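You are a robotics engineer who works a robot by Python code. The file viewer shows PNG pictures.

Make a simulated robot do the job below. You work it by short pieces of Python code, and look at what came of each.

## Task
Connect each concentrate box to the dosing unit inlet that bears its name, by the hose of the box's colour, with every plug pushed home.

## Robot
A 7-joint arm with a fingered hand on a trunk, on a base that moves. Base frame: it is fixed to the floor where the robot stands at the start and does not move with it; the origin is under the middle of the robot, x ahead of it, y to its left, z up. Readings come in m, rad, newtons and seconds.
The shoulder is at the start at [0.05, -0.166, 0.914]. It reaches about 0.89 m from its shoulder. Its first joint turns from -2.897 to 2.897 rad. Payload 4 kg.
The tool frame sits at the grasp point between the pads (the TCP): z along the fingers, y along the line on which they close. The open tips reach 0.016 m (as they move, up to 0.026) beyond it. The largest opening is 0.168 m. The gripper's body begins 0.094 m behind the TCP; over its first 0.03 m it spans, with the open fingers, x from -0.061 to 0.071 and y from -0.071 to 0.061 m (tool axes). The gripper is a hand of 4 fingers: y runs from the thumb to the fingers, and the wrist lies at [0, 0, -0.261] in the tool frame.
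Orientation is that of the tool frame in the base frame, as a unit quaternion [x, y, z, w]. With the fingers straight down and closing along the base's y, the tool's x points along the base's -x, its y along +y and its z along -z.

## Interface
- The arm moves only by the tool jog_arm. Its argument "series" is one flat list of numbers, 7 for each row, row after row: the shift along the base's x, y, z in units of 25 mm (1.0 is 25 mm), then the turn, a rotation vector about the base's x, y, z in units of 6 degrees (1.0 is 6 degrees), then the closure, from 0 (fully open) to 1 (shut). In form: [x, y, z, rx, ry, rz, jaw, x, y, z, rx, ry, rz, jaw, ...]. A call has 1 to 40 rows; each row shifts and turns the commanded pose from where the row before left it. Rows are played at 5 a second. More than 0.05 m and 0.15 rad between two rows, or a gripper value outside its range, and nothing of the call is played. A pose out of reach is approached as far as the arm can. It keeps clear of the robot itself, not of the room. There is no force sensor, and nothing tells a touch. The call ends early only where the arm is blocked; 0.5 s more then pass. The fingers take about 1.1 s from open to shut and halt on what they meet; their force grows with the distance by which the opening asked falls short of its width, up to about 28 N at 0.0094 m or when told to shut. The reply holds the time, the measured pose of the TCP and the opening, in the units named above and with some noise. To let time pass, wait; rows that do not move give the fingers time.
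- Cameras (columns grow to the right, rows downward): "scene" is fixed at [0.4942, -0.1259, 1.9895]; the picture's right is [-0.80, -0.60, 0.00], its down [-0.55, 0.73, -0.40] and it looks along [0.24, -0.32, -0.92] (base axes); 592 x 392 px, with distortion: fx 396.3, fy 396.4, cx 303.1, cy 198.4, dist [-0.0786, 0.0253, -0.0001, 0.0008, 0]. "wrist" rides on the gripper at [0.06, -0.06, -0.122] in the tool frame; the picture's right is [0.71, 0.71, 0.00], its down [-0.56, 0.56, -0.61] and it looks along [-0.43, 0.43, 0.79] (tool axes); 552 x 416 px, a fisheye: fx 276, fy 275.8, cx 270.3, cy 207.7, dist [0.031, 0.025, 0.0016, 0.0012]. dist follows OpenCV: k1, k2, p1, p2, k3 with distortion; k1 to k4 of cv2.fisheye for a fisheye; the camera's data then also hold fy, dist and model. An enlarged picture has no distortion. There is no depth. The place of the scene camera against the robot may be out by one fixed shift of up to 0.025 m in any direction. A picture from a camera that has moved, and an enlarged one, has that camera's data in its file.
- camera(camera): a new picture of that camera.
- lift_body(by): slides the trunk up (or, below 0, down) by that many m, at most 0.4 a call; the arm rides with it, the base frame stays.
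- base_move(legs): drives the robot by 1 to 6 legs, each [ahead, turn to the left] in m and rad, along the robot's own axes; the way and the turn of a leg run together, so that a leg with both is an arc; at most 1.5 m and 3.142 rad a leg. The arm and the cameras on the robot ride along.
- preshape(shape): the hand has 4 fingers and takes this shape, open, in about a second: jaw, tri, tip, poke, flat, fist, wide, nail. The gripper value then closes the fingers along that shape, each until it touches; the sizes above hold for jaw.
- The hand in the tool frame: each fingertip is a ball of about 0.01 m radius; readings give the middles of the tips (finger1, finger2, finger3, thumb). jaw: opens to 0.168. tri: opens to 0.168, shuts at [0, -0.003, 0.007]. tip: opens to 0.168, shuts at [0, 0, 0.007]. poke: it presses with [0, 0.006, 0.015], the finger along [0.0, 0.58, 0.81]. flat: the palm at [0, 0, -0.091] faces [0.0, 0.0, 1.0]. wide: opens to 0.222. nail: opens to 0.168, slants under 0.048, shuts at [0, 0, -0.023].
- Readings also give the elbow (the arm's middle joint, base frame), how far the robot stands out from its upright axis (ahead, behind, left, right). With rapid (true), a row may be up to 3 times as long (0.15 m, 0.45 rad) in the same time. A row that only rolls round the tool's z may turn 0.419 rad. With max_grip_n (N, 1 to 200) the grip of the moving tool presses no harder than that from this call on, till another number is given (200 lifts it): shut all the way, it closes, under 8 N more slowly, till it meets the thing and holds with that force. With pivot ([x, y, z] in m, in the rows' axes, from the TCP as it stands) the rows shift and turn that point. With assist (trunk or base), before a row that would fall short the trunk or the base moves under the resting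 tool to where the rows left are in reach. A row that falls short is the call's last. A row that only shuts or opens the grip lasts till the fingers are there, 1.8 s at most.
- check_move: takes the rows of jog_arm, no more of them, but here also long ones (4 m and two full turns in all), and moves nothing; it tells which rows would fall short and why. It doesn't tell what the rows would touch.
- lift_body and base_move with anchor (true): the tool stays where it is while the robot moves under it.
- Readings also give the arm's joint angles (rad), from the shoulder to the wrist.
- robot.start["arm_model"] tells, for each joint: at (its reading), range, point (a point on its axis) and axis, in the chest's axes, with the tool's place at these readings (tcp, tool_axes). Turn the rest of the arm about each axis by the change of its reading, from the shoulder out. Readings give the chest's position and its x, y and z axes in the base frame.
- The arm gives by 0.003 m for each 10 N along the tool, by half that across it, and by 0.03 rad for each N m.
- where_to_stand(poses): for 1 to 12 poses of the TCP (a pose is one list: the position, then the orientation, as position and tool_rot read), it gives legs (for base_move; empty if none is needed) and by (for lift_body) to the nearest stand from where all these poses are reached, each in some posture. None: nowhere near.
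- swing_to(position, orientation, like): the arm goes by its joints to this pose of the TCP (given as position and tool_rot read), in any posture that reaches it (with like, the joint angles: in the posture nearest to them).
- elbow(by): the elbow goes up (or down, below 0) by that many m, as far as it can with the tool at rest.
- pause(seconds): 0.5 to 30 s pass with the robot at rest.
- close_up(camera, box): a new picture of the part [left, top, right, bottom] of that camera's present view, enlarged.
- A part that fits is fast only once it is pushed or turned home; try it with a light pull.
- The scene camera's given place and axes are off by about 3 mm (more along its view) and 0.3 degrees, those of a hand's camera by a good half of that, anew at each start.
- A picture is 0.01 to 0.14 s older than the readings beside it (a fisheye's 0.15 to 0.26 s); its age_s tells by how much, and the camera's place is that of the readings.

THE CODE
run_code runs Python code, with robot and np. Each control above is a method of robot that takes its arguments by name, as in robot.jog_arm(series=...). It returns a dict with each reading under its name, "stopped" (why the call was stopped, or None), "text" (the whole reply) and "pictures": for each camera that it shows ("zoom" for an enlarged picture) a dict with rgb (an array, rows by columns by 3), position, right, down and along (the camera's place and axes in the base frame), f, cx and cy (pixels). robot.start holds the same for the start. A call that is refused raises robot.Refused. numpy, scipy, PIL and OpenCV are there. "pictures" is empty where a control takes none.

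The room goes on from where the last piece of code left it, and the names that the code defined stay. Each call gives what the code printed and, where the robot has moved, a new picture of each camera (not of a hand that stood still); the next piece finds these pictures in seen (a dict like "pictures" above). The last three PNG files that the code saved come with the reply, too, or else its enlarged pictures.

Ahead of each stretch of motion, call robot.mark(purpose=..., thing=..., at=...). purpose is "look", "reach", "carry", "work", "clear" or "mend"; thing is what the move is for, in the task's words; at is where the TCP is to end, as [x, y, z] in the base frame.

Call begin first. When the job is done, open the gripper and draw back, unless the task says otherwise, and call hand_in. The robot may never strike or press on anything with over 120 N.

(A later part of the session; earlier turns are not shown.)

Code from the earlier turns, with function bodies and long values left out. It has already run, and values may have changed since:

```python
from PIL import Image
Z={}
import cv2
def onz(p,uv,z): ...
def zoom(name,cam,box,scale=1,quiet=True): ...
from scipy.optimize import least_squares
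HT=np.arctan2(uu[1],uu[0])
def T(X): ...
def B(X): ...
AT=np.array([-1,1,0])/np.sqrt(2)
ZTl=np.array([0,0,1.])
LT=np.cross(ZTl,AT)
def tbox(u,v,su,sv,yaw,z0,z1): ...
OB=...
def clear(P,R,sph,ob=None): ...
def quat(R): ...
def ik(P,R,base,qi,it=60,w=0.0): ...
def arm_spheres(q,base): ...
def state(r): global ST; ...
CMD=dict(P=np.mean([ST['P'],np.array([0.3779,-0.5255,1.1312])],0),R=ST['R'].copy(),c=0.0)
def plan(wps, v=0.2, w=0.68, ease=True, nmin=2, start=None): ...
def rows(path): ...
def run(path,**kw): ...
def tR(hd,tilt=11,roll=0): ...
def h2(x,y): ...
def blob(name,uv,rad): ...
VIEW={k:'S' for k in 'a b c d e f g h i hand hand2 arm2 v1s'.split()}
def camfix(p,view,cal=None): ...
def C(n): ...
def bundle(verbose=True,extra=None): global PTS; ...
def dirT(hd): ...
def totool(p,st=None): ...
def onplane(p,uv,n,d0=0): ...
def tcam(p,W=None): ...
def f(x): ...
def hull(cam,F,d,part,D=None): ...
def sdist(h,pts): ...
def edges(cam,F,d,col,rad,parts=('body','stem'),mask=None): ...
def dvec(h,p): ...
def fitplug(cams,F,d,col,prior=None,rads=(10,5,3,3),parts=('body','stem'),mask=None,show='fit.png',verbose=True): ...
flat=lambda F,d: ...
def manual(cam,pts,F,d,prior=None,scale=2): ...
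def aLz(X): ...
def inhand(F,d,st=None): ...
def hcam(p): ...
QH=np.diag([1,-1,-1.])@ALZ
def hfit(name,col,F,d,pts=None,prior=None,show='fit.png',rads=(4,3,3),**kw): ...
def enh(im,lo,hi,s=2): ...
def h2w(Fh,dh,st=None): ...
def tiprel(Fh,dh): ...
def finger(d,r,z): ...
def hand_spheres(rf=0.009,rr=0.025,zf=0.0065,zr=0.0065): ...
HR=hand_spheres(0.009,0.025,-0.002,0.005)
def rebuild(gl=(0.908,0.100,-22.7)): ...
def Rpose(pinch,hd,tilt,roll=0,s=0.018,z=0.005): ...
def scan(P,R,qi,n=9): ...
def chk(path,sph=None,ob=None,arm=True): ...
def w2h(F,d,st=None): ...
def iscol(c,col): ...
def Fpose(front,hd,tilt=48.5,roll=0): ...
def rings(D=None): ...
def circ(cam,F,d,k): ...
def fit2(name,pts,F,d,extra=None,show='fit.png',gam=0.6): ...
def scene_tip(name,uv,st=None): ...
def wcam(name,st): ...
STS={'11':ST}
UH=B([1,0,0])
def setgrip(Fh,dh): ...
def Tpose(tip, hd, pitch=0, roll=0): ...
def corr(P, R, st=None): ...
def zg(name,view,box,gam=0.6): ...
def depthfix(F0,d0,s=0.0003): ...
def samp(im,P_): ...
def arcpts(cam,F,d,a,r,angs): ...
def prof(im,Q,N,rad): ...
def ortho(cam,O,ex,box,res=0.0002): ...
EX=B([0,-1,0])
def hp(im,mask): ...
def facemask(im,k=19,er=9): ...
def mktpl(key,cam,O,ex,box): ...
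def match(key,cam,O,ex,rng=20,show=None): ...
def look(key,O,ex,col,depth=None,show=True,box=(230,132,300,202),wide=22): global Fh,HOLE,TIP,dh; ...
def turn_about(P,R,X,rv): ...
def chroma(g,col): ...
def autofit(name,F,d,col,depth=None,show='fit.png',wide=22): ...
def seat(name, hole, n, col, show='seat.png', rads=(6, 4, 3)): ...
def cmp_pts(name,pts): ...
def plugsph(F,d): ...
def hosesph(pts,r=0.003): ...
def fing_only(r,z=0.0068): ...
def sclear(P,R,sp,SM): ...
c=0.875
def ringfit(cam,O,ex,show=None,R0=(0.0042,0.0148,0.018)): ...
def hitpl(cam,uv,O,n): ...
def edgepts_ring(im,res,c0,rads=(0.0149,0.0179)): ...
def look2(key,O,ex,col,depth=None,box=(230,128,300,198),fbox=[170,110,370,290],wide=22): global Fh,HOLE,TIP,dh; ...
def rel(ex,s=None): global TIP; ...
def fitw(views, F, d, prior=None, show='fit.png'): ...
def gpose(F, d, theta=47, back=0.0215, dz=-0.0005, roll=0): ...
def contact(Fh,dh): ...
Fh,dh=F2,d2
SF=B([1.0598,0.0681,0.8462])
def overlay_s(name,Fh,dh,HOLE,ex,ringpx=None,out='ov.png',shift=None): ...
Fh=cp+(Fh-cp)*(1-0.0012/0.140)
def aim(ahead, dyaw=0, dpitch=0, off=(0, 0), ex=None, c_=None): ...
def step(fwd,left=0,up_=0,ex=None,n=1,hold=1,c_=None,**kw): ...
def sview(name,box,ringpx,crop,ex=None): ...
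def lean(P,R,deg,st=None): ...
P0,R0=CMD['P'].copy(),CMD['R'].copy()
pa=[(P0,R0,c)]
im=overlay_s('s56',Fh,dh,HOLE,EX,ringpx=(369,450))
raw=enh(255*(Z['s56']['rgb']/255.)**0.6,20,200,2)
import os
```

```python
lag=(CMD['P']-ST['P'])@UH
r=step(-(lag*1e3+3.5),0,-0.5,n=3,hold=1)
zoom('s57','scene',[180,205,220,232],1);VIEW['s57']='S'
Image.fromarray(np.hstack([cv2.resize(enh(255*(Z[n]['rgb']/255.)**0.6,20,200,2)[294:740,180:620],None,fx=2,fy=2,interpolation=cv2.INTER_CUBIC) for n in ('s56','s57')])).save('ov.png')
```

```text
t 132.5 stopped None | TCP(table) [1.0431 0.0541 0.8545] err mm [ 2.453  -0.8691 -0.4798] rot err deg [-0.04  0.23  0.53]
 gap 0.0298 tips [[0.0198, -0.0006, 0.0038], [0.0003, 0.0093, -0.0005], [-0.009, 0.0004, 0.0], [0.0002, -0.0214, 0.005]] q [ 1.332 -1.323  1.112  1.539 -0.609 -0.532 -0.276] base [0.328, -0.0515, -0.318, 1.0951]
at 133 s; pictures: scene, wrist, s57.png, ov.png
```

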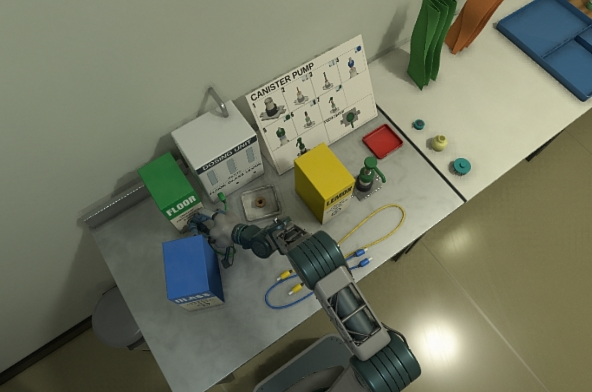

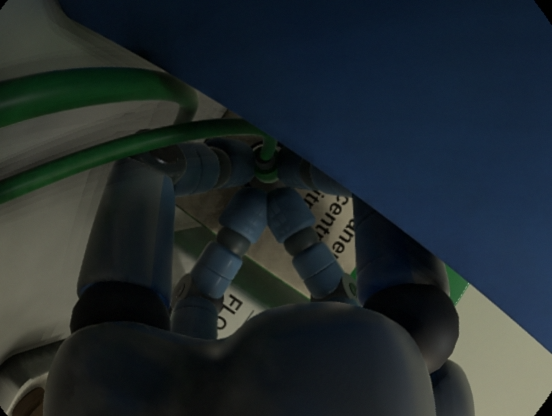

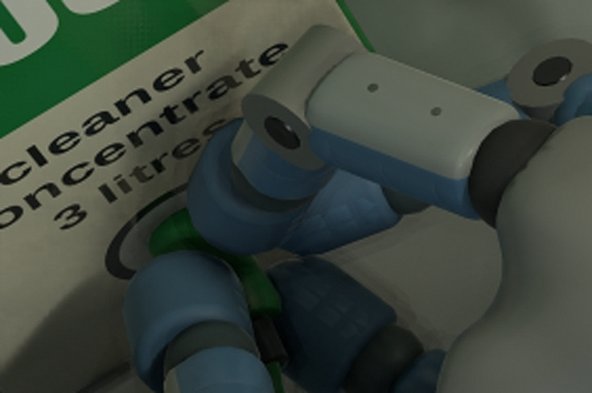

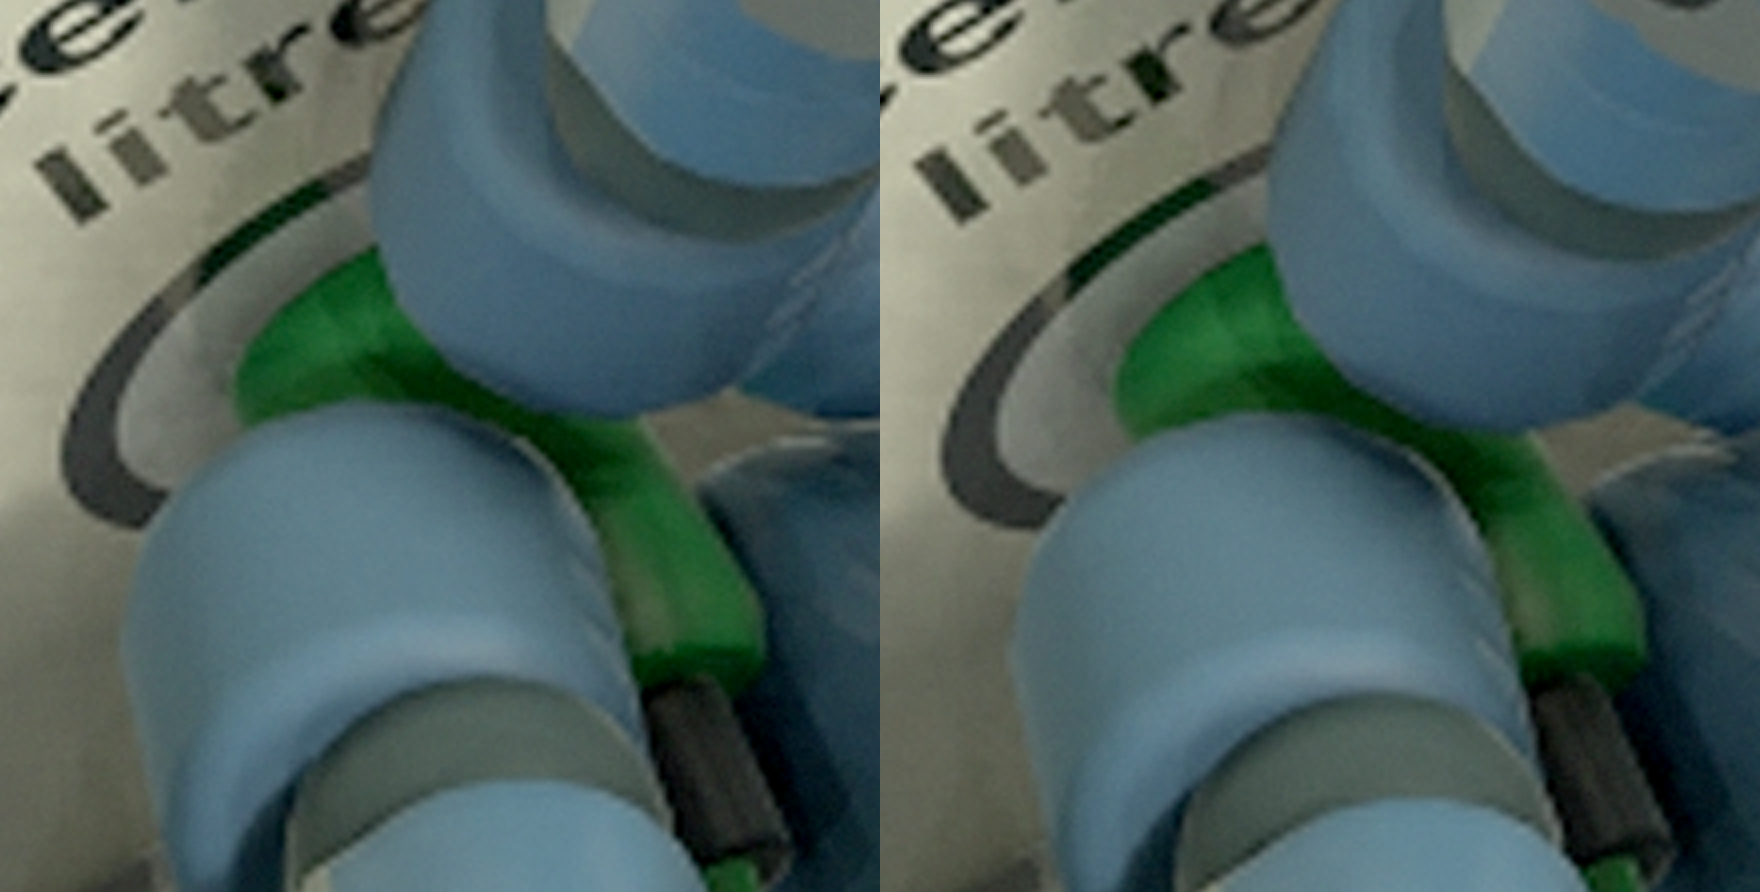

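```python
OB['g2']=tbox(1.041,0.068,0.038,0.018,0,0.837,0.855)
def release_rows(n,upv,c_open=0.76):
    P0,R0=CMD['P'].copy(),CMD['R'].copy()
    return [(P0+n*f_*1e-3+upv*u_*1e-3,R0,c_) for f_,u_,c_ in((1.5,0,0.83),(-2,3,0.79),(-8,12,c_open))]
upv=B([0,-np.sin(np.radians(55)),np.cos(np.radians(55))])
rel_=release_rows(UH,upv)
s0=rel_[-1]
wa=(s0[0]+B([-0.012,-0.035,0.035]),tR(0,48,50),0.75)
wb=(*Rpose(B([0.94,-0.06,0.94]),-12,38,25),0.745)
wc=(*Rpose(B([0.80,-0.18,0.93]),-55,34,5),0.745)
wd=(*Rpose(B([0.692,-0.268,0.855]),-91,44,0,s=0.022,z=0.0065),0.745)
path=rel_+plan([wa,wb,wc,wd],v=0.2,w=0.68,start=s0)
ob={k:v for k,v in OB.items() if k not in('g2',)}
chk(path,ob=ob)
print([{k:round(v*1e3) for k,v in clear(p_,r_,hand_spheres(0.094-0.084*c_,0.094-0.084*c_)).items() if v<0.02} for p_,r_,c_ in path[:12]])
```

```text
21 rows; hand {'floor': -0.0092, 'glass': 0.0074, 'lemon': 0.0345, 'dos': 0.0391, 'tray': 0.0488, 'table': 0.01, 'g1': 0.0202} arm {} [ 1.57 -1.8   0.58  2.19  0.83  0.43  0.69]
every row is in reach

[{'floor': -9, 'glass': 7, 'table': 10, 'g2': -5}, {'floor': -7, 'glass': 9, 'table': 10, 'g2': -3}, {'floor': -2, 'glass': 10, 'table': 14, 'g2': 0}, {'floor': 0, 'glass': 16, 'g2': 9}, {'floor': 8}, {}, {}, {}, {}, {}, {}, {}]
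at 133 s; pictures: scene, wrist
```

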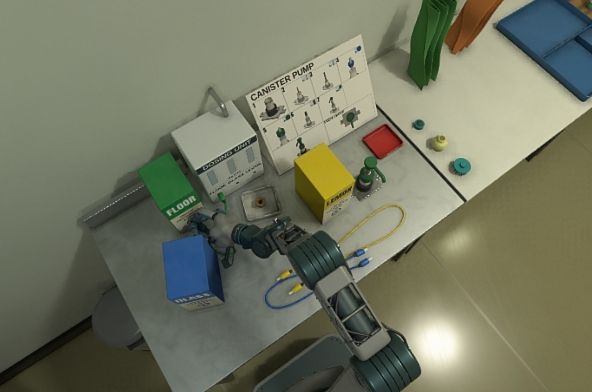

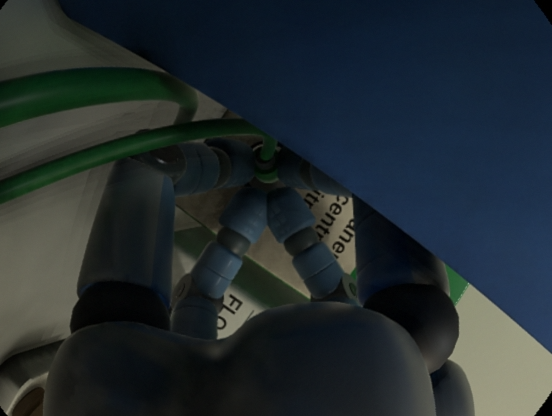

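```python
def release_rows(n,upv,c_open=0.765):
    P0,R0=CMD['P'].copy(),CMD['R'].copy()
    return [(P0+n*f_*1e-3+upv*u_*1e-3,R0,c_) for f_,u_,c_ in((0,0,0.83),(-5,2,0.795),(-11,12,c_open))]
rel_=release_rows(UH,upv);s0=rel_[-1]
wa=(s0[0]+B([-0.012,-0.035,0.035]),tR(0,48,50),0.745)
rest=plan([wa,wb,wc,wd],v=0.2,w=0.68,start=s0)
print([{k:round(v*1e3) for k,v in clear(p_,r_,hand_spheres(0.094-0.084*c_,0.094-0.084*c_)).items() if v<0.02} for p_,r_,c_ in (rel_+rest)[:8]])
robot.mark(purpose='clear',thing='green plug in the FLOOR box',at=[float(x) for x in rest[4][0]])
r=run(rel_+rest[:6])
zoom('s58','scene',[178,200,233,237],2);VIEW['s58']='S'
zoom('s58b','scene',[325,232,385,272],2);VIEW['s58b']='S'
STS['58']=ST
```

```text
[{'floor': -8, 'glass': 7, 'table': 10, 'g2': -5}, {'floor': -4, 'glass': 6, 'table': 10, 'g2': -3}, {'floor': 1, 'glass': 8, 'table': 14, 'g2': 0}, {'floor': 4, 'glass': 14, 'g2': 9}, {'floor': 11}, {}, {}, {}]
t 134.9 stopped None | TCP(table) [ 0.9476 -0.0712  0.9538] err mm [-0.176  -0.9579  0.1875] rot err deg [-0.02 -0.25  0.01]
 gap 0.0421 tips [[0.0298, -0.0002, 0.0078], [-0.0001, 0.0297, 0.0075], [-0.0306, 0.0, 0.0067], [0.0004, -0.0307, 0.007]] q [ 1.553 -1.496  0.482  1.855 -0.227  0.059 -0.377] base [0.3278, -0.0514, -0.318, 1.0962]
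at 135 s; pictures: scene, wrist, s58.png, s58b.png
```

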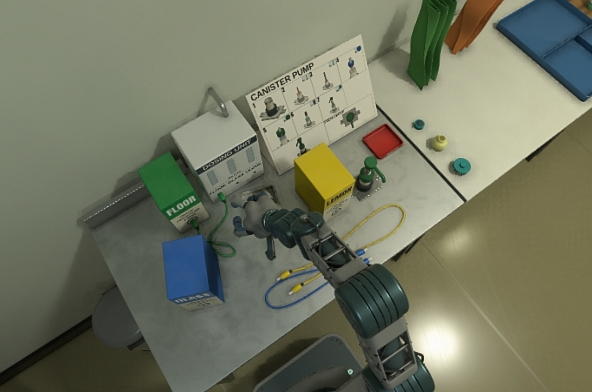

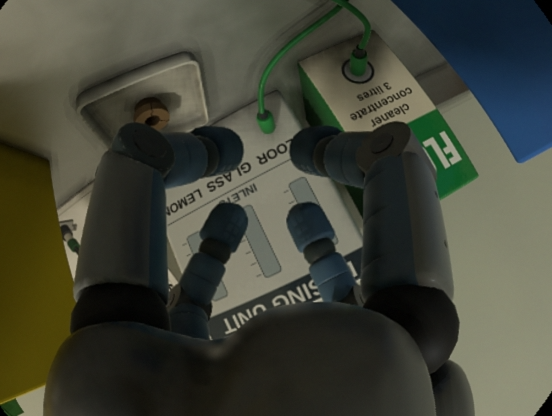

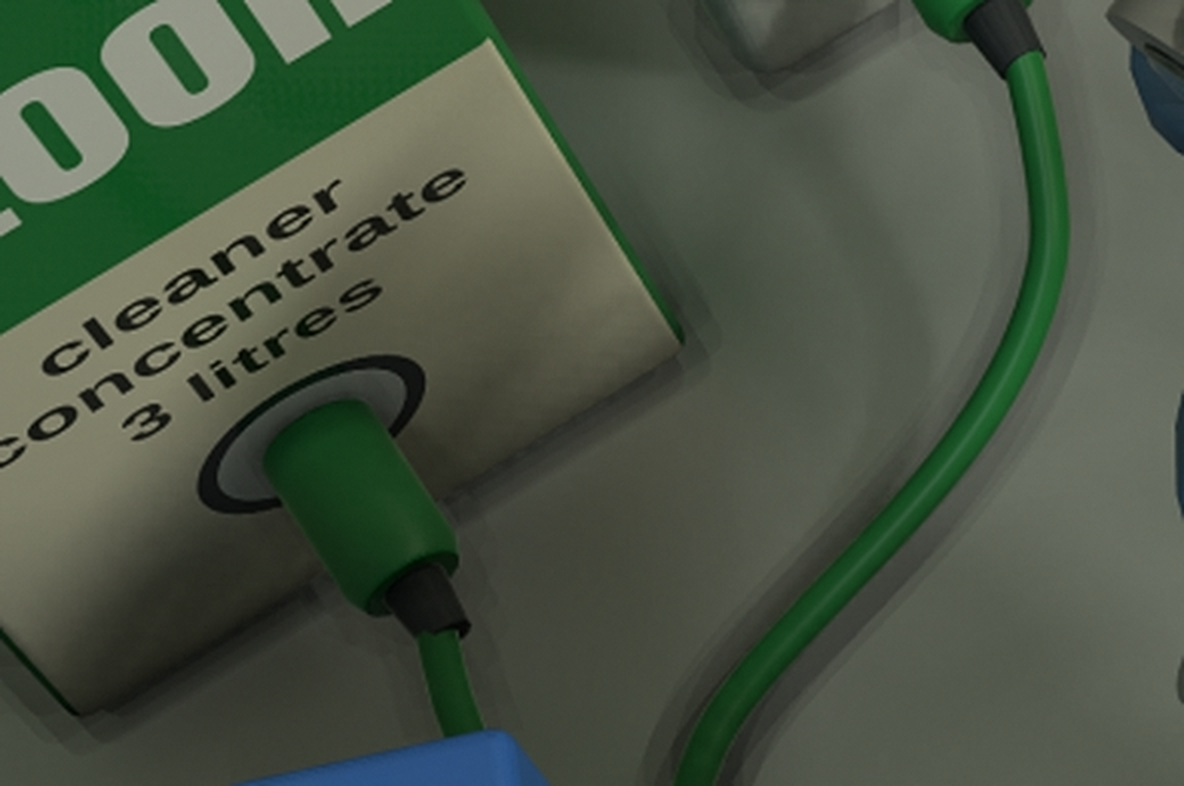

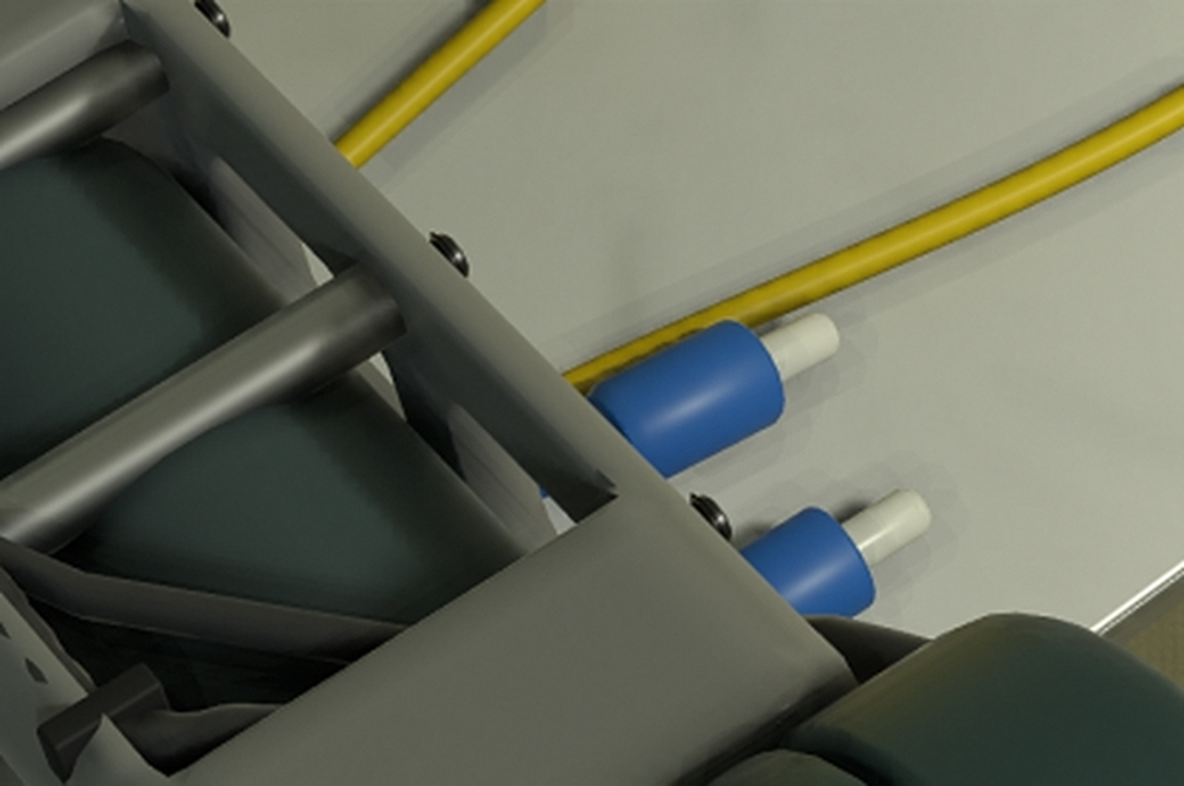

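```python
def ringcentre(cam,O,ex):
    im=ortho(cam,O,ex,(-0.03,0.03,-0.03,0.03),0.0002);E=edgepts_ring(im,0.0002,np.array([150,150.]))
    o=least_squares(lambda x:np.linalg.norm(E-x,axis=1)-82.1,[150,150],loss='soft_l1');print('ring pts',len(E),o.x)
    return O+ex*(o.x[0]-150)*0.0002-np.array([0,0,(o.x[1]-150)*0.0002])
hF=ringcentre(C('s58'),B([1.060,0.070,0.8436]),EX);print(T(hF))
seat('s58',hF,UH,'g')
cs=C('s58b')
for nm,uv in dict(b1tip=(830,335),b1front=(765,362),b2tip=(924,508),b2front=(850,552),y_a=(565,385),y_b=(750,308),y_c=(1184,105)).items():
    print(nm,T(onz(cs,((uv[0]+.5)/2-.5,(uv[1]+.5)/2-.5),0.8075 if nm[0]=='b' else 0.8025)))
cs=C('s41')
for nm,uv in dict(b1tip=(776,492),b1rear=(738,508),b1boot=(728,513),b1h=(690,530),b1h2=(620,554),b1h3=(540,578),b2tip=(791,521),b2rear=(755,540),b2h=(700,565),b2h2=(655,594),y=(740,497),y2=(690,523),y3=(640,555),y4=(580,598)).items():
    print(nm,T(onz(cs,((uv[0]+.5)/1.6-.5,(uv[1]+.5)/1.6-.5),0.8075 if nm[0]=='b' and 'h' not in nm else 0.8025)))
```

```text
ring pts 72 [150.4956 149.7339]
[1.06   0.0699 0.8437]
gap mm 0.5 yaw 0.9
b1tip [ 0.687  -0.3243  0.8075]
b1front [ 0.6894 -0.3132  0.8075]
b2tip [ 0.6568 -0.3188  0.8075]
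b2front [ 0.658  -0.305   0.8075]
y_a [ 0.7052 -0.2865  0.8025]
y_b [ 0.6984 -0.3182  0.8025]
y_c [ 0.6849 -0.396   0.8025]
b1tip [ 0.6867 -0.3224  0.8075]
b1rear [ 0.695  -0.2836  0.8075]
b1boot [ 0.6965 -0.273   0.8075]
b1h [ 0.7048 -0.2353  0.8025]
b1h2 [ 0.7238 -0.1687  0.8025]
b1h3 [ 0.7478 -0.0955  0.8025]
b2tip [ 0.6569 -0.3163  0.8075]
b2rear [ 0.662  -0.2777  0.8075]
b2h [ 0.6732 -0.223   0.8025]
b2h2 [ 0.6756 -0.1731  0.8025]
y [ 0.703  -0.2931  0.8025]
y2 [ 0.7101 -0.2394  0.8025]
y3 [ 0.7125 -0.1832  0.8025]
y4 [ 0.7118 -0.1149  0.8025]
at 135 s; pictures: seat.png
```

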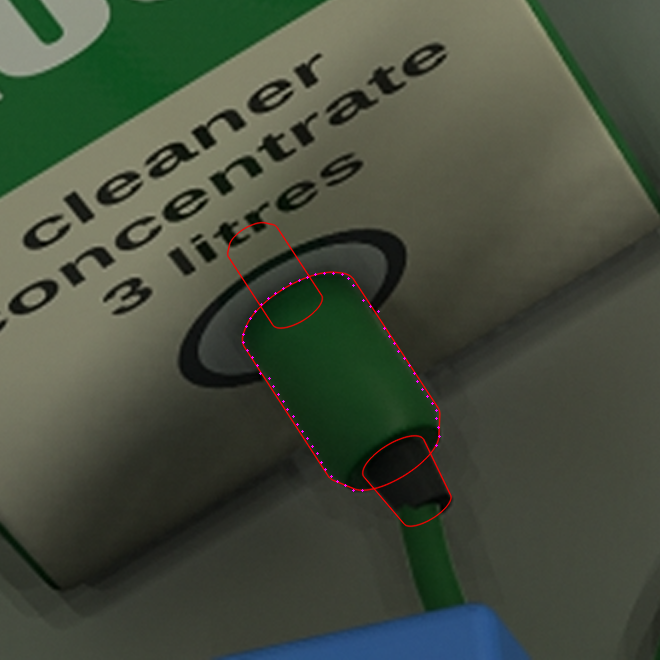

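```python
wc=(*Rpose(B([0.80,-0.18,0.93]),-60,34,5),0.74)
wd=(*Rpose(B([0.696,-0.281,0.848]),-101,45,0,s=0.023,z=0.0065),0.73)
path=plan([wc,wd],v=0.2,w=0.68);chk(path)
robot.mark(purpose='reach',thing='blue hose plug',at=[float(x) for x in wd[0]])
r=run(path);STS['60']=ST
zg('v60a','60',[170,20,370,220])
zoom('s60','scene',[325,232,385,272],2);VIEW['s60']='S'
```

```text
15 rows; hand {'lemon': 0.0294, 'table': 0.0369} arm {} [ 1.52 -1.7   0.68  2.06  0.88  0.54  0.74]
every row is in reach

t 138.3 stopped None | TCP(table) [ 0.6929 -0.2925  0.8687] err mm [-0.8419 -0.0238 -0.1597] rot err deg [-0.15 -0.06  0.24]
 gap 0.0437 tips [[0.0322, 0.0003, 0.0067], [-0.0003, 0.0303, 0.007], [-0.0308, 0.0001, 0.0073], [0.0004, -0.0307, 0.007]] q [ 1.538 -1.719  0.682  2.042  0.883  0.546  0.724] base [0.3278, -0.0514, -0.318, 1.0945]
at 138 s; pictures: scene, wrist, v60a.png, s60.png
```

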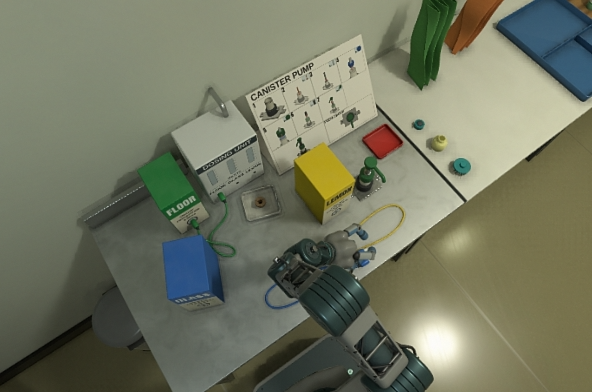

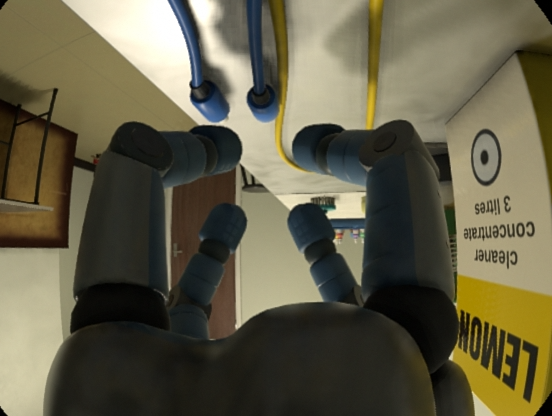

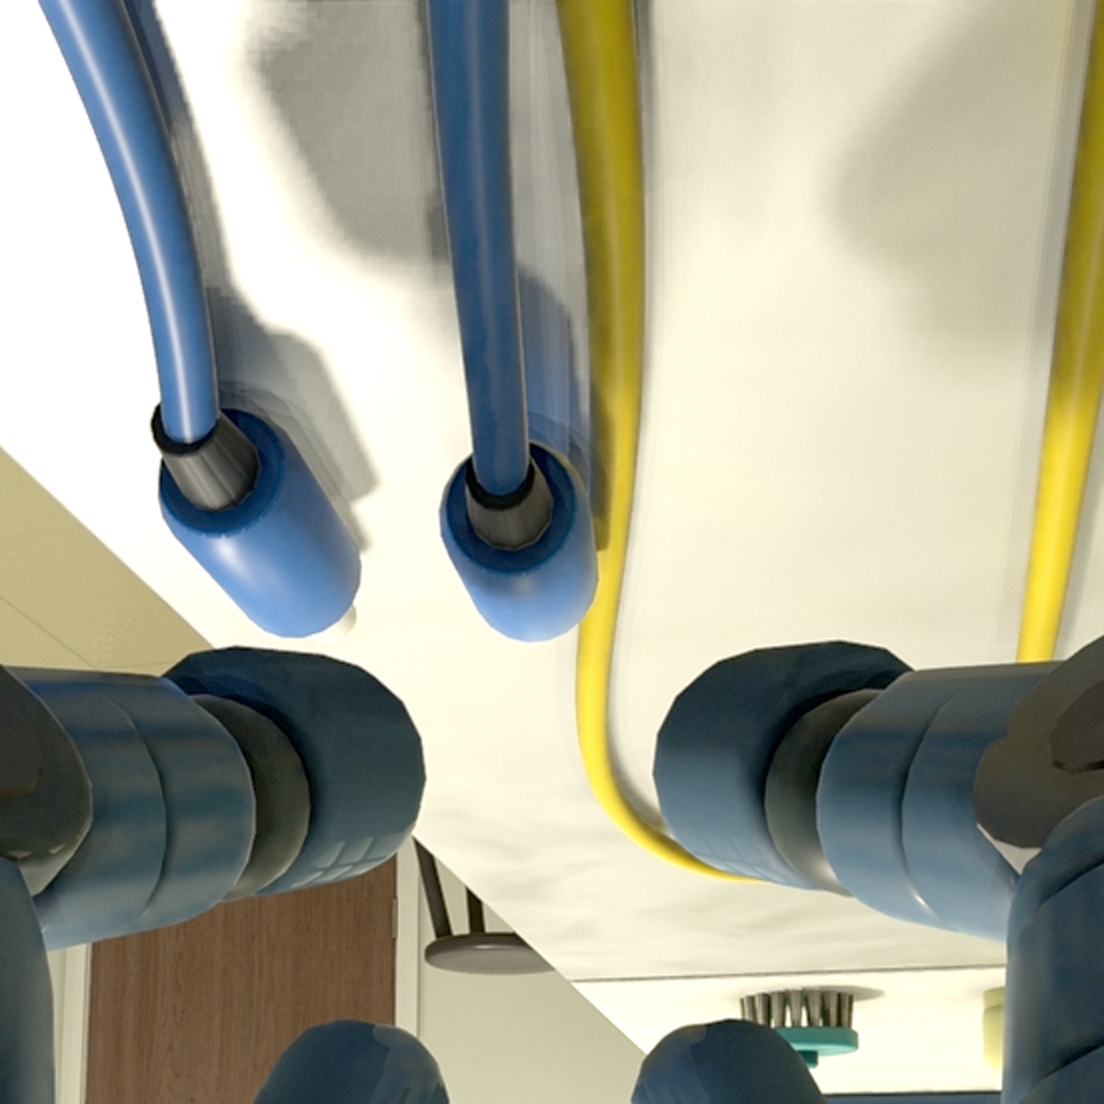

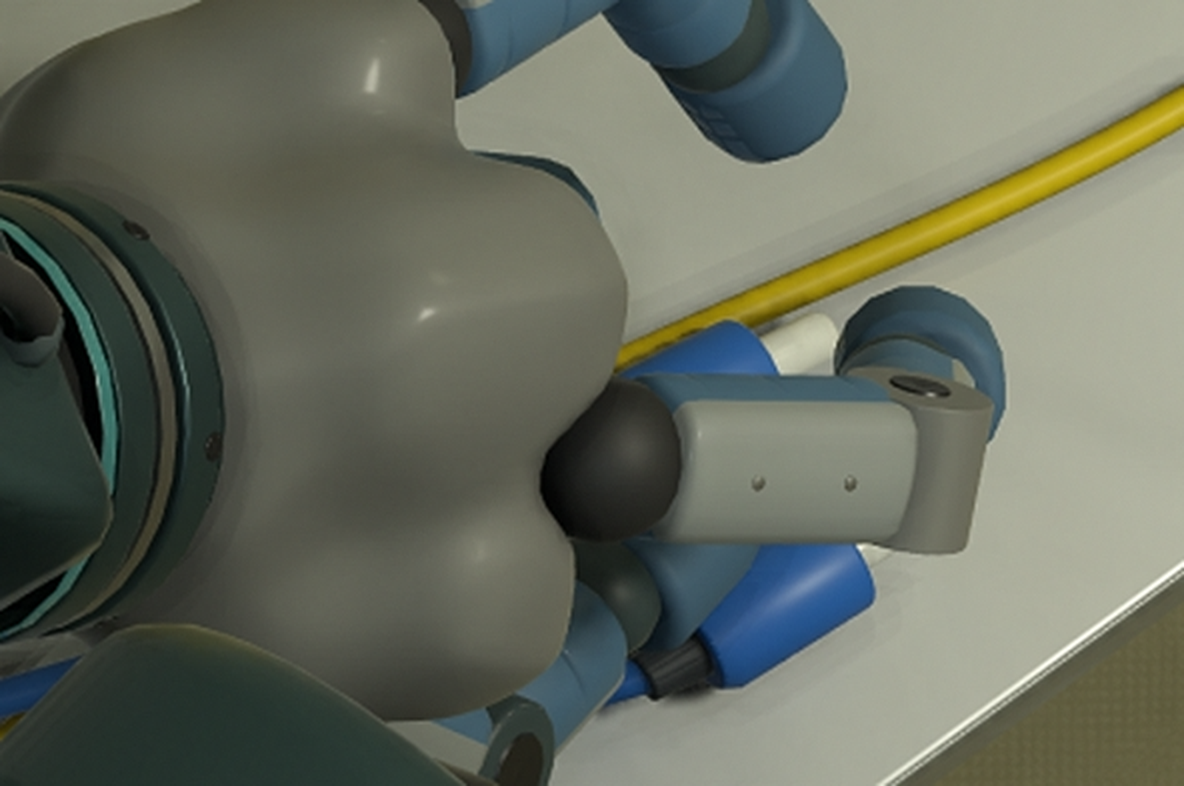

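```python
Z['v60L']=robot.close_up(camera='wrist',box=[420,60,552,260])['pictures']['zoom'];VIEW['v60L']='60'
zg('v60c','60',[180,55,290,135])
```

```text
at 138 s; pictures: v60c.png
```

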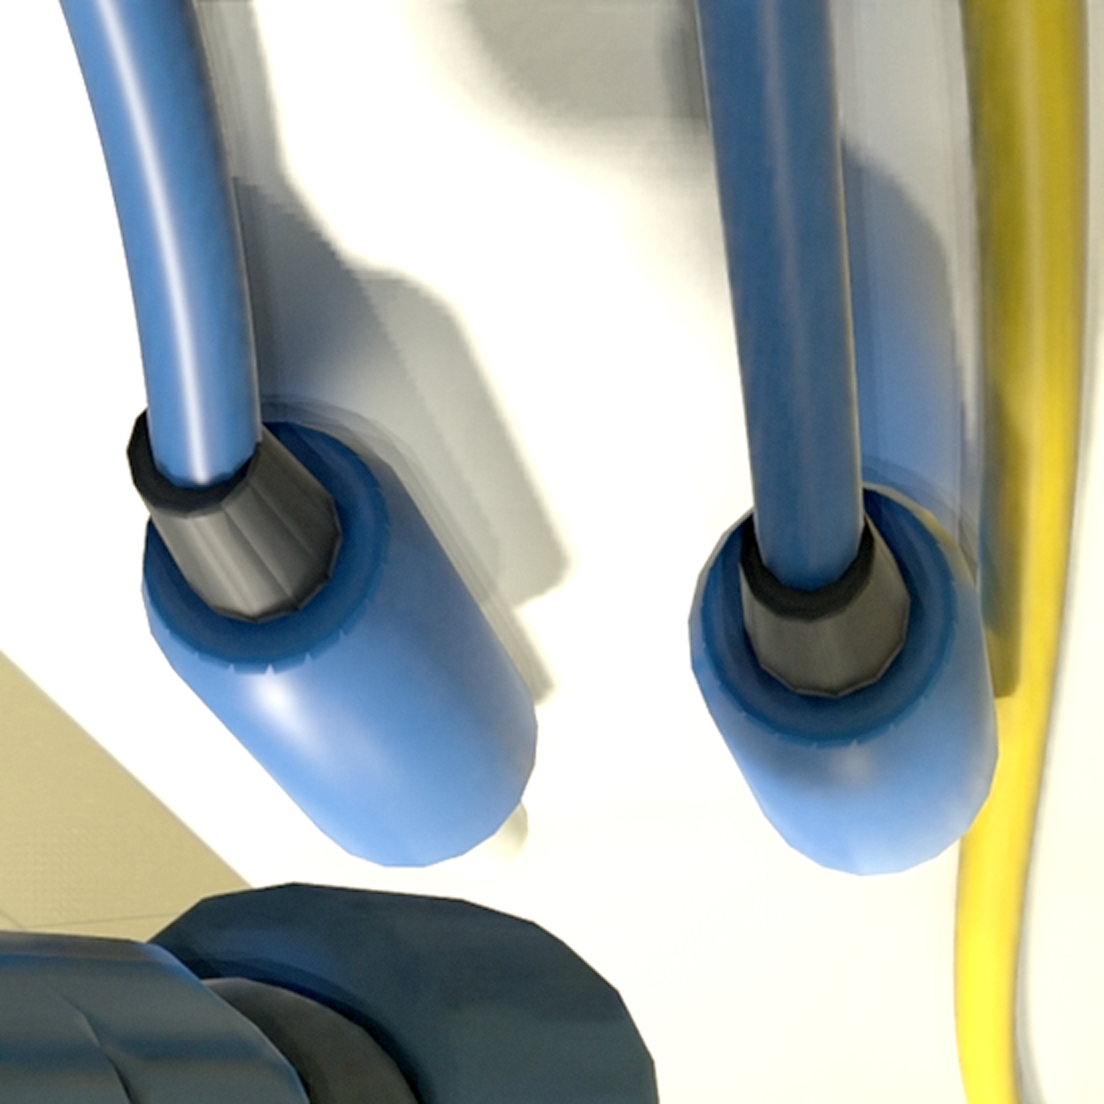

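```python
v60=wcam('v60c',STS['60'])
pb1=dict(body=[(688,625),(692,668),(730,748),(765,815),(788,844),(820,865),(860,875),(900,873),(938,856),(968,830),(988,797),(998,757),(992,690),(975,580),(957,543),(925,508),(885,488),(695,578),(722,535)],
 bbase=[(746,625),(760,668),(795,692),(837,697),(878,681),(904,643),(909,600)],bend=[(740,560),(750,596),(778,616),(812,620),(845,605),(867,578),(873,545)])
pb2=dict(body=[(142,585),(150,630),(175,673),(250,755),(320,828),(352,855),(390,866),(428,866),(463,855),(497,832),(522,800),(535,765),(535,722),(515,675),(450,570),(392,468),(355,438),(312,420)],
 bbase=[(190,580),(215,610),(258,621),(300,609),(332,576),(341,535),(328,492)],bend=[(127,452),(133,487),(155,512),(187,517),(220,507),(247,480)])
Fb1,db1=fitw([(v60,pb1)],B([0.689,-0.311,0.81]),dirT(-100),show='f1.png')
Fb2,db2=fitw([(v60,pb2)],B([0.658,-0.304,0.81]),dirT(-97),show='f2.png')
va=wcam('v60a',STS['60'])
px=lambda u,v:((u+.5)/2-.5,(v+.5)/2-.5)
yh=[onz(va,px(*q),0.804) for q in((598,0),(610,150),(616,300),(615,450),(606,560),(594,660),(594,760))]
print(T(np.array(yh)))
l1=np.cross([0,0,1.],db1);l1/=np.linalg.norm(l1)
for q in yh: print('yellow along %.1f left %.1f'%((q-Fb1)@db1*1e3,(q-Fb1)@l1*1e3))
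for a in (0,0.028,0.037): q=Fb2-db2*a;print('b2 along %.1f left %.1f'%((q-Fb1)@db1*1e3,(q-Fb1)@l1*1e3))
for q in [onz(va,px(*q),0.806) for q in((185,400),(172,280),(140,150),(85,0))]: print('b2 hose along %.1f left %.1f'%((q-Fb1)@db1*1e3,(q-Fb1)@l1*1e3))
```

```text
front [ 0.6888 -0.3113  0.8094] rear [ 0.6916 -0.284   0.8148] heading -95.7 pitch -11.2 res [-0.5 -0.7 -1.2  0.1  0.2 -0.2 -0.7  0.3 -0.4 -0.  -0.3 -0.7 -0.5  1.7  0.8  0.4 -1.7  1.8 -0.5  0.4  3.4  1.3  1.4  3.2  1.8  1.2 -0.6  1.8 -0.6
 -1.8 -2.6 -1.2 -0.5]
front [ 0.6574 -0.304   0.8099] rear [ 0.6589 -0.2761  0.8112] heading -93.0 pitch -2.8 res [-2.1 -1.1  0.7  1.  -0.8  0.  -1.  -0.4  0.1  0.7  0.6 -0.1 -2.8 -6.  -5.7 -0.2  0.4  4.7 -0.9 -0.1 -0.1  1.6  2.6  0.9  0.6  0.5  1.1  2.4 -0.3
 -0.9 -0.8]
[[ 0.7096 -0.2342  0.804 ]
 [ 0.7086 -0.2481  0.804 ]
 [ 0.7065 -0.2665  0.804 ]
 [ 0.7028 -0.2922  0.804 ]
 [ 0.6979 -0.3186  0.804 ]
 [ 0.6909 -0.3518  0.804 ]
 [ 0.6832 -0.4007  0.804 ]]
yellow along -76.3 left 13.0
yellow along -62.6 left 13.3
yellow along -44.4 left 13.2
yellow along -18.9 left 12.0
yellow along 7.3 left 9.7
yellow along 40.3 left 6.1
yellow along 88.9 left 3.4
b2 along -4.2 left -32.0
b2 along -31.8 left -33.3
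b2 along -40.7 left -33.7
b2 hose along -36.0 left -35.5
b2 hose along -53.8 left -29.7
b2 hose along -68.6 left -26.5
b2 hose along -81.8 left -25.0
at 138 s; pictures: f1.png, f2.png
```

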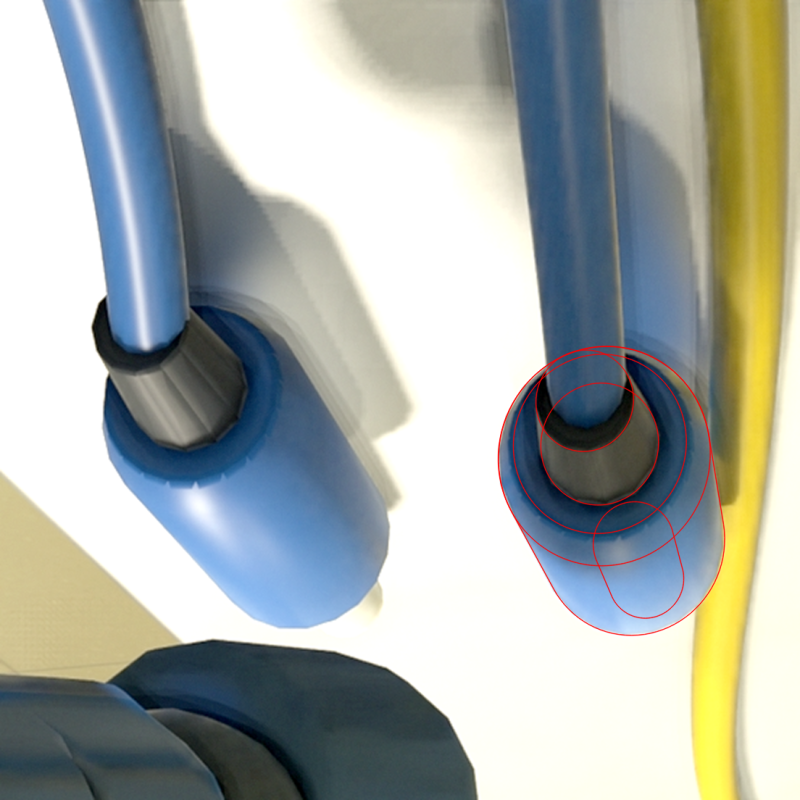

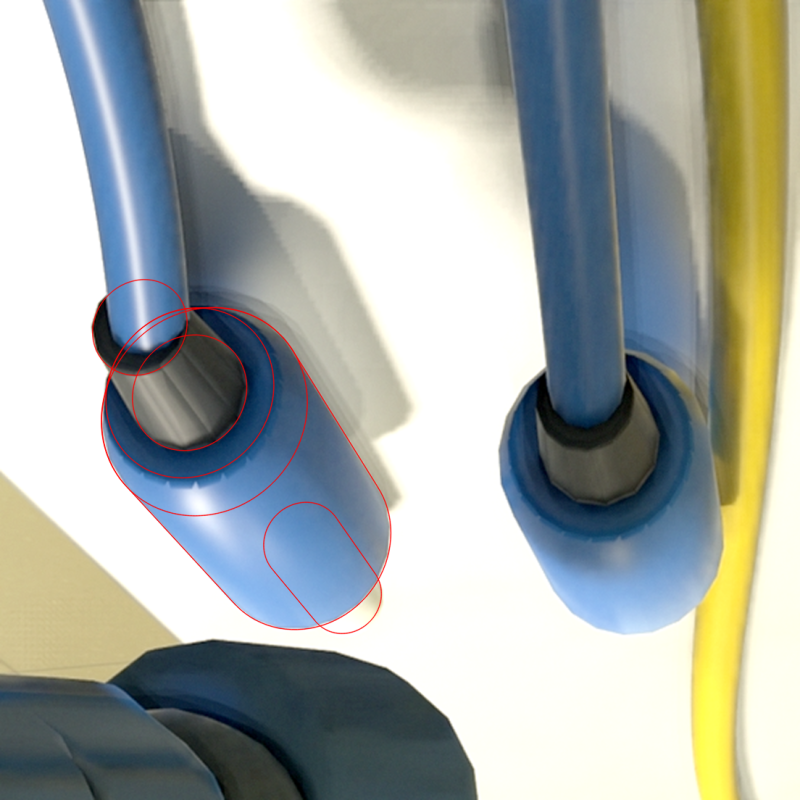

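```python
def gpose(F,d,theta=46,back=0.0215,dz=0,left=0,roll=0,dhd=0,zmin=0.8112,c_=0.77):
    hd=np.degrees(np.arctan2(d[1],d[0])-HT);pt=np.degrees(np.arcsin(d[2]));l=np.cross([0,0,1.],d);l/=np.linalg.norm(l)
    P,R=Rpose(F-d*back+l*left+[0,0,dz],hd+dhd,theta+pt,roll,s=0.0175,z=0.0066)
    s=(0.094-0.084*c_)/np.sqrt(2);lo=min((P+R@(-AT*s+LT*s*k+ZTl*0.007))[2] for k in(1,-1))
    return P+[0,0,max(0,zmin-lo)],R
Pg,Rg=gpose(Fb1,db1,left=0.003)
fw=dirT(-95.7)
wps=[(*corr(Pg-fw*0.022+l1*0.004+[0,0,0.016],Rg),0.77),(*corr(Pg-fw*0.016+l1*0.002+[0,0,0.002],Rg),0.77),(*corr(Pg,Rg),0.77)]
pa=plan(wps,v=0.06,w=0.4)
SMb={'b1':plugsph(Fb1,db1),'b2':plugsph(Fb2,db2),'yel':hosesph(yh)}
hs=hand_spheres(0.0293,0.0293)
for p_,r_,_ in pa: print(sclear(p_+(ST['P']-CMD['P']),r_,hs,SMb))
```

```text
{'b1': 20.7, 'b2': 21.9, 'yel': 32.2, 'table': 36.5}
{'b1': 17.4, 'b2': 20.1, 'yel': 28.3, 'table': 32.0}
{'b1': 12.9, 'b2': 17.7, 'yel': 22.8, 'table': 25.7}
{'b1': 7.8, 'b2': 12.6, 'yel': 14.9, 'table': 16.8}
{'b1': 3.6, 'b2': 6.3, 'yel': 6.6, 'table': 7.0}
{'b1': 2.4, 'b2': -0.0, 'yel': 2.0, 'table': 1.6}
{'b1': -0.6, 'b2': -3.2, 'yel': 1.1, 'table': 0.9}
{'b1': -1.1, 'b2': -4.9, 'yel': 0.9, 'table': 0.8}
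at 138 s; pictures: none, as the robot has not moved
```

```python
r=run(pa+[pa[-1]],max_grip_n=14);STS['61']=ST
zg('v61a','61',[150,60,350,260])
zg('v61c','61',[225,122,305,202])
def contact(Fh,dh):
    v=np.array([-0.0175,0,-0.0066])-Fh;n_=np.array([-dh[2],0,dh[0]]);print('hand frame',(Fh*1e3).round(1),'theta %.1f yaw %.1f'%(-np.degrees(np.arcsin(dh[2])),np.degrees(np.arctan2(dh[1],dh[0]))),'| at contact: along %.1f above %.1f left %.1f'%(v@dh*1e3,v@n_*1e3,-(Fh-dh*0.022)[1]*1e3),'| tips z',(ST['P']+ST['tips']@ST['R'].T)[[0,3],2].round(4))
Fh,dh=w2h(Fb1,db1);contact(Fh,dh)
try:
    Fh,dh=autofit('v61c',Fh,dh,'b',show='fit.png',wide=30);contact(Fh,dh)
except Exception as e_: print(e_)
```

```text
t 140.6 stopped None | TCP(table) [ 0.6933 -0.3006  0.8305] err mm [-0.4252  0.5873  1.3932] rot err deg [ 0.28  0.15 -0.26]
 gap 0.0395 tips [[0.0293, -0.0004, 0.0078], [0.0005, 0.0292, 0.0079], [-0.0293, -0.0008, 0.0073], [0.0002, -0.0285, 0.0064]] q [ 1.628 -1.644  0.67   2.056  0.658  0.408  0.634] base [0.3278, -0.0514, -0.318, 1.0945]
hand frame [ -2.7  -3.2 -23.8] theta 45.6 yaw 0.8 | at contact: along -22.6 above 1.5 left 3.4 | tips z [0.8121 0.8138]
v61c front [ -0.2  -1.3 -22.2] tip [  9.9  -0.9 -31.8] yaw 2.1 pitch -43.4 rms 0.59 [33, 29]
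hand frame [ -0.2  -1.3 -22.2] theta 43.4 yaw 2.1 | at contact: along -23.2 above -0.5 left 1.8 | tips z [0.8121 0.8138]
at 141 s; pictures: scene, wrist, v61a.png, v61c.png, fit.png
```

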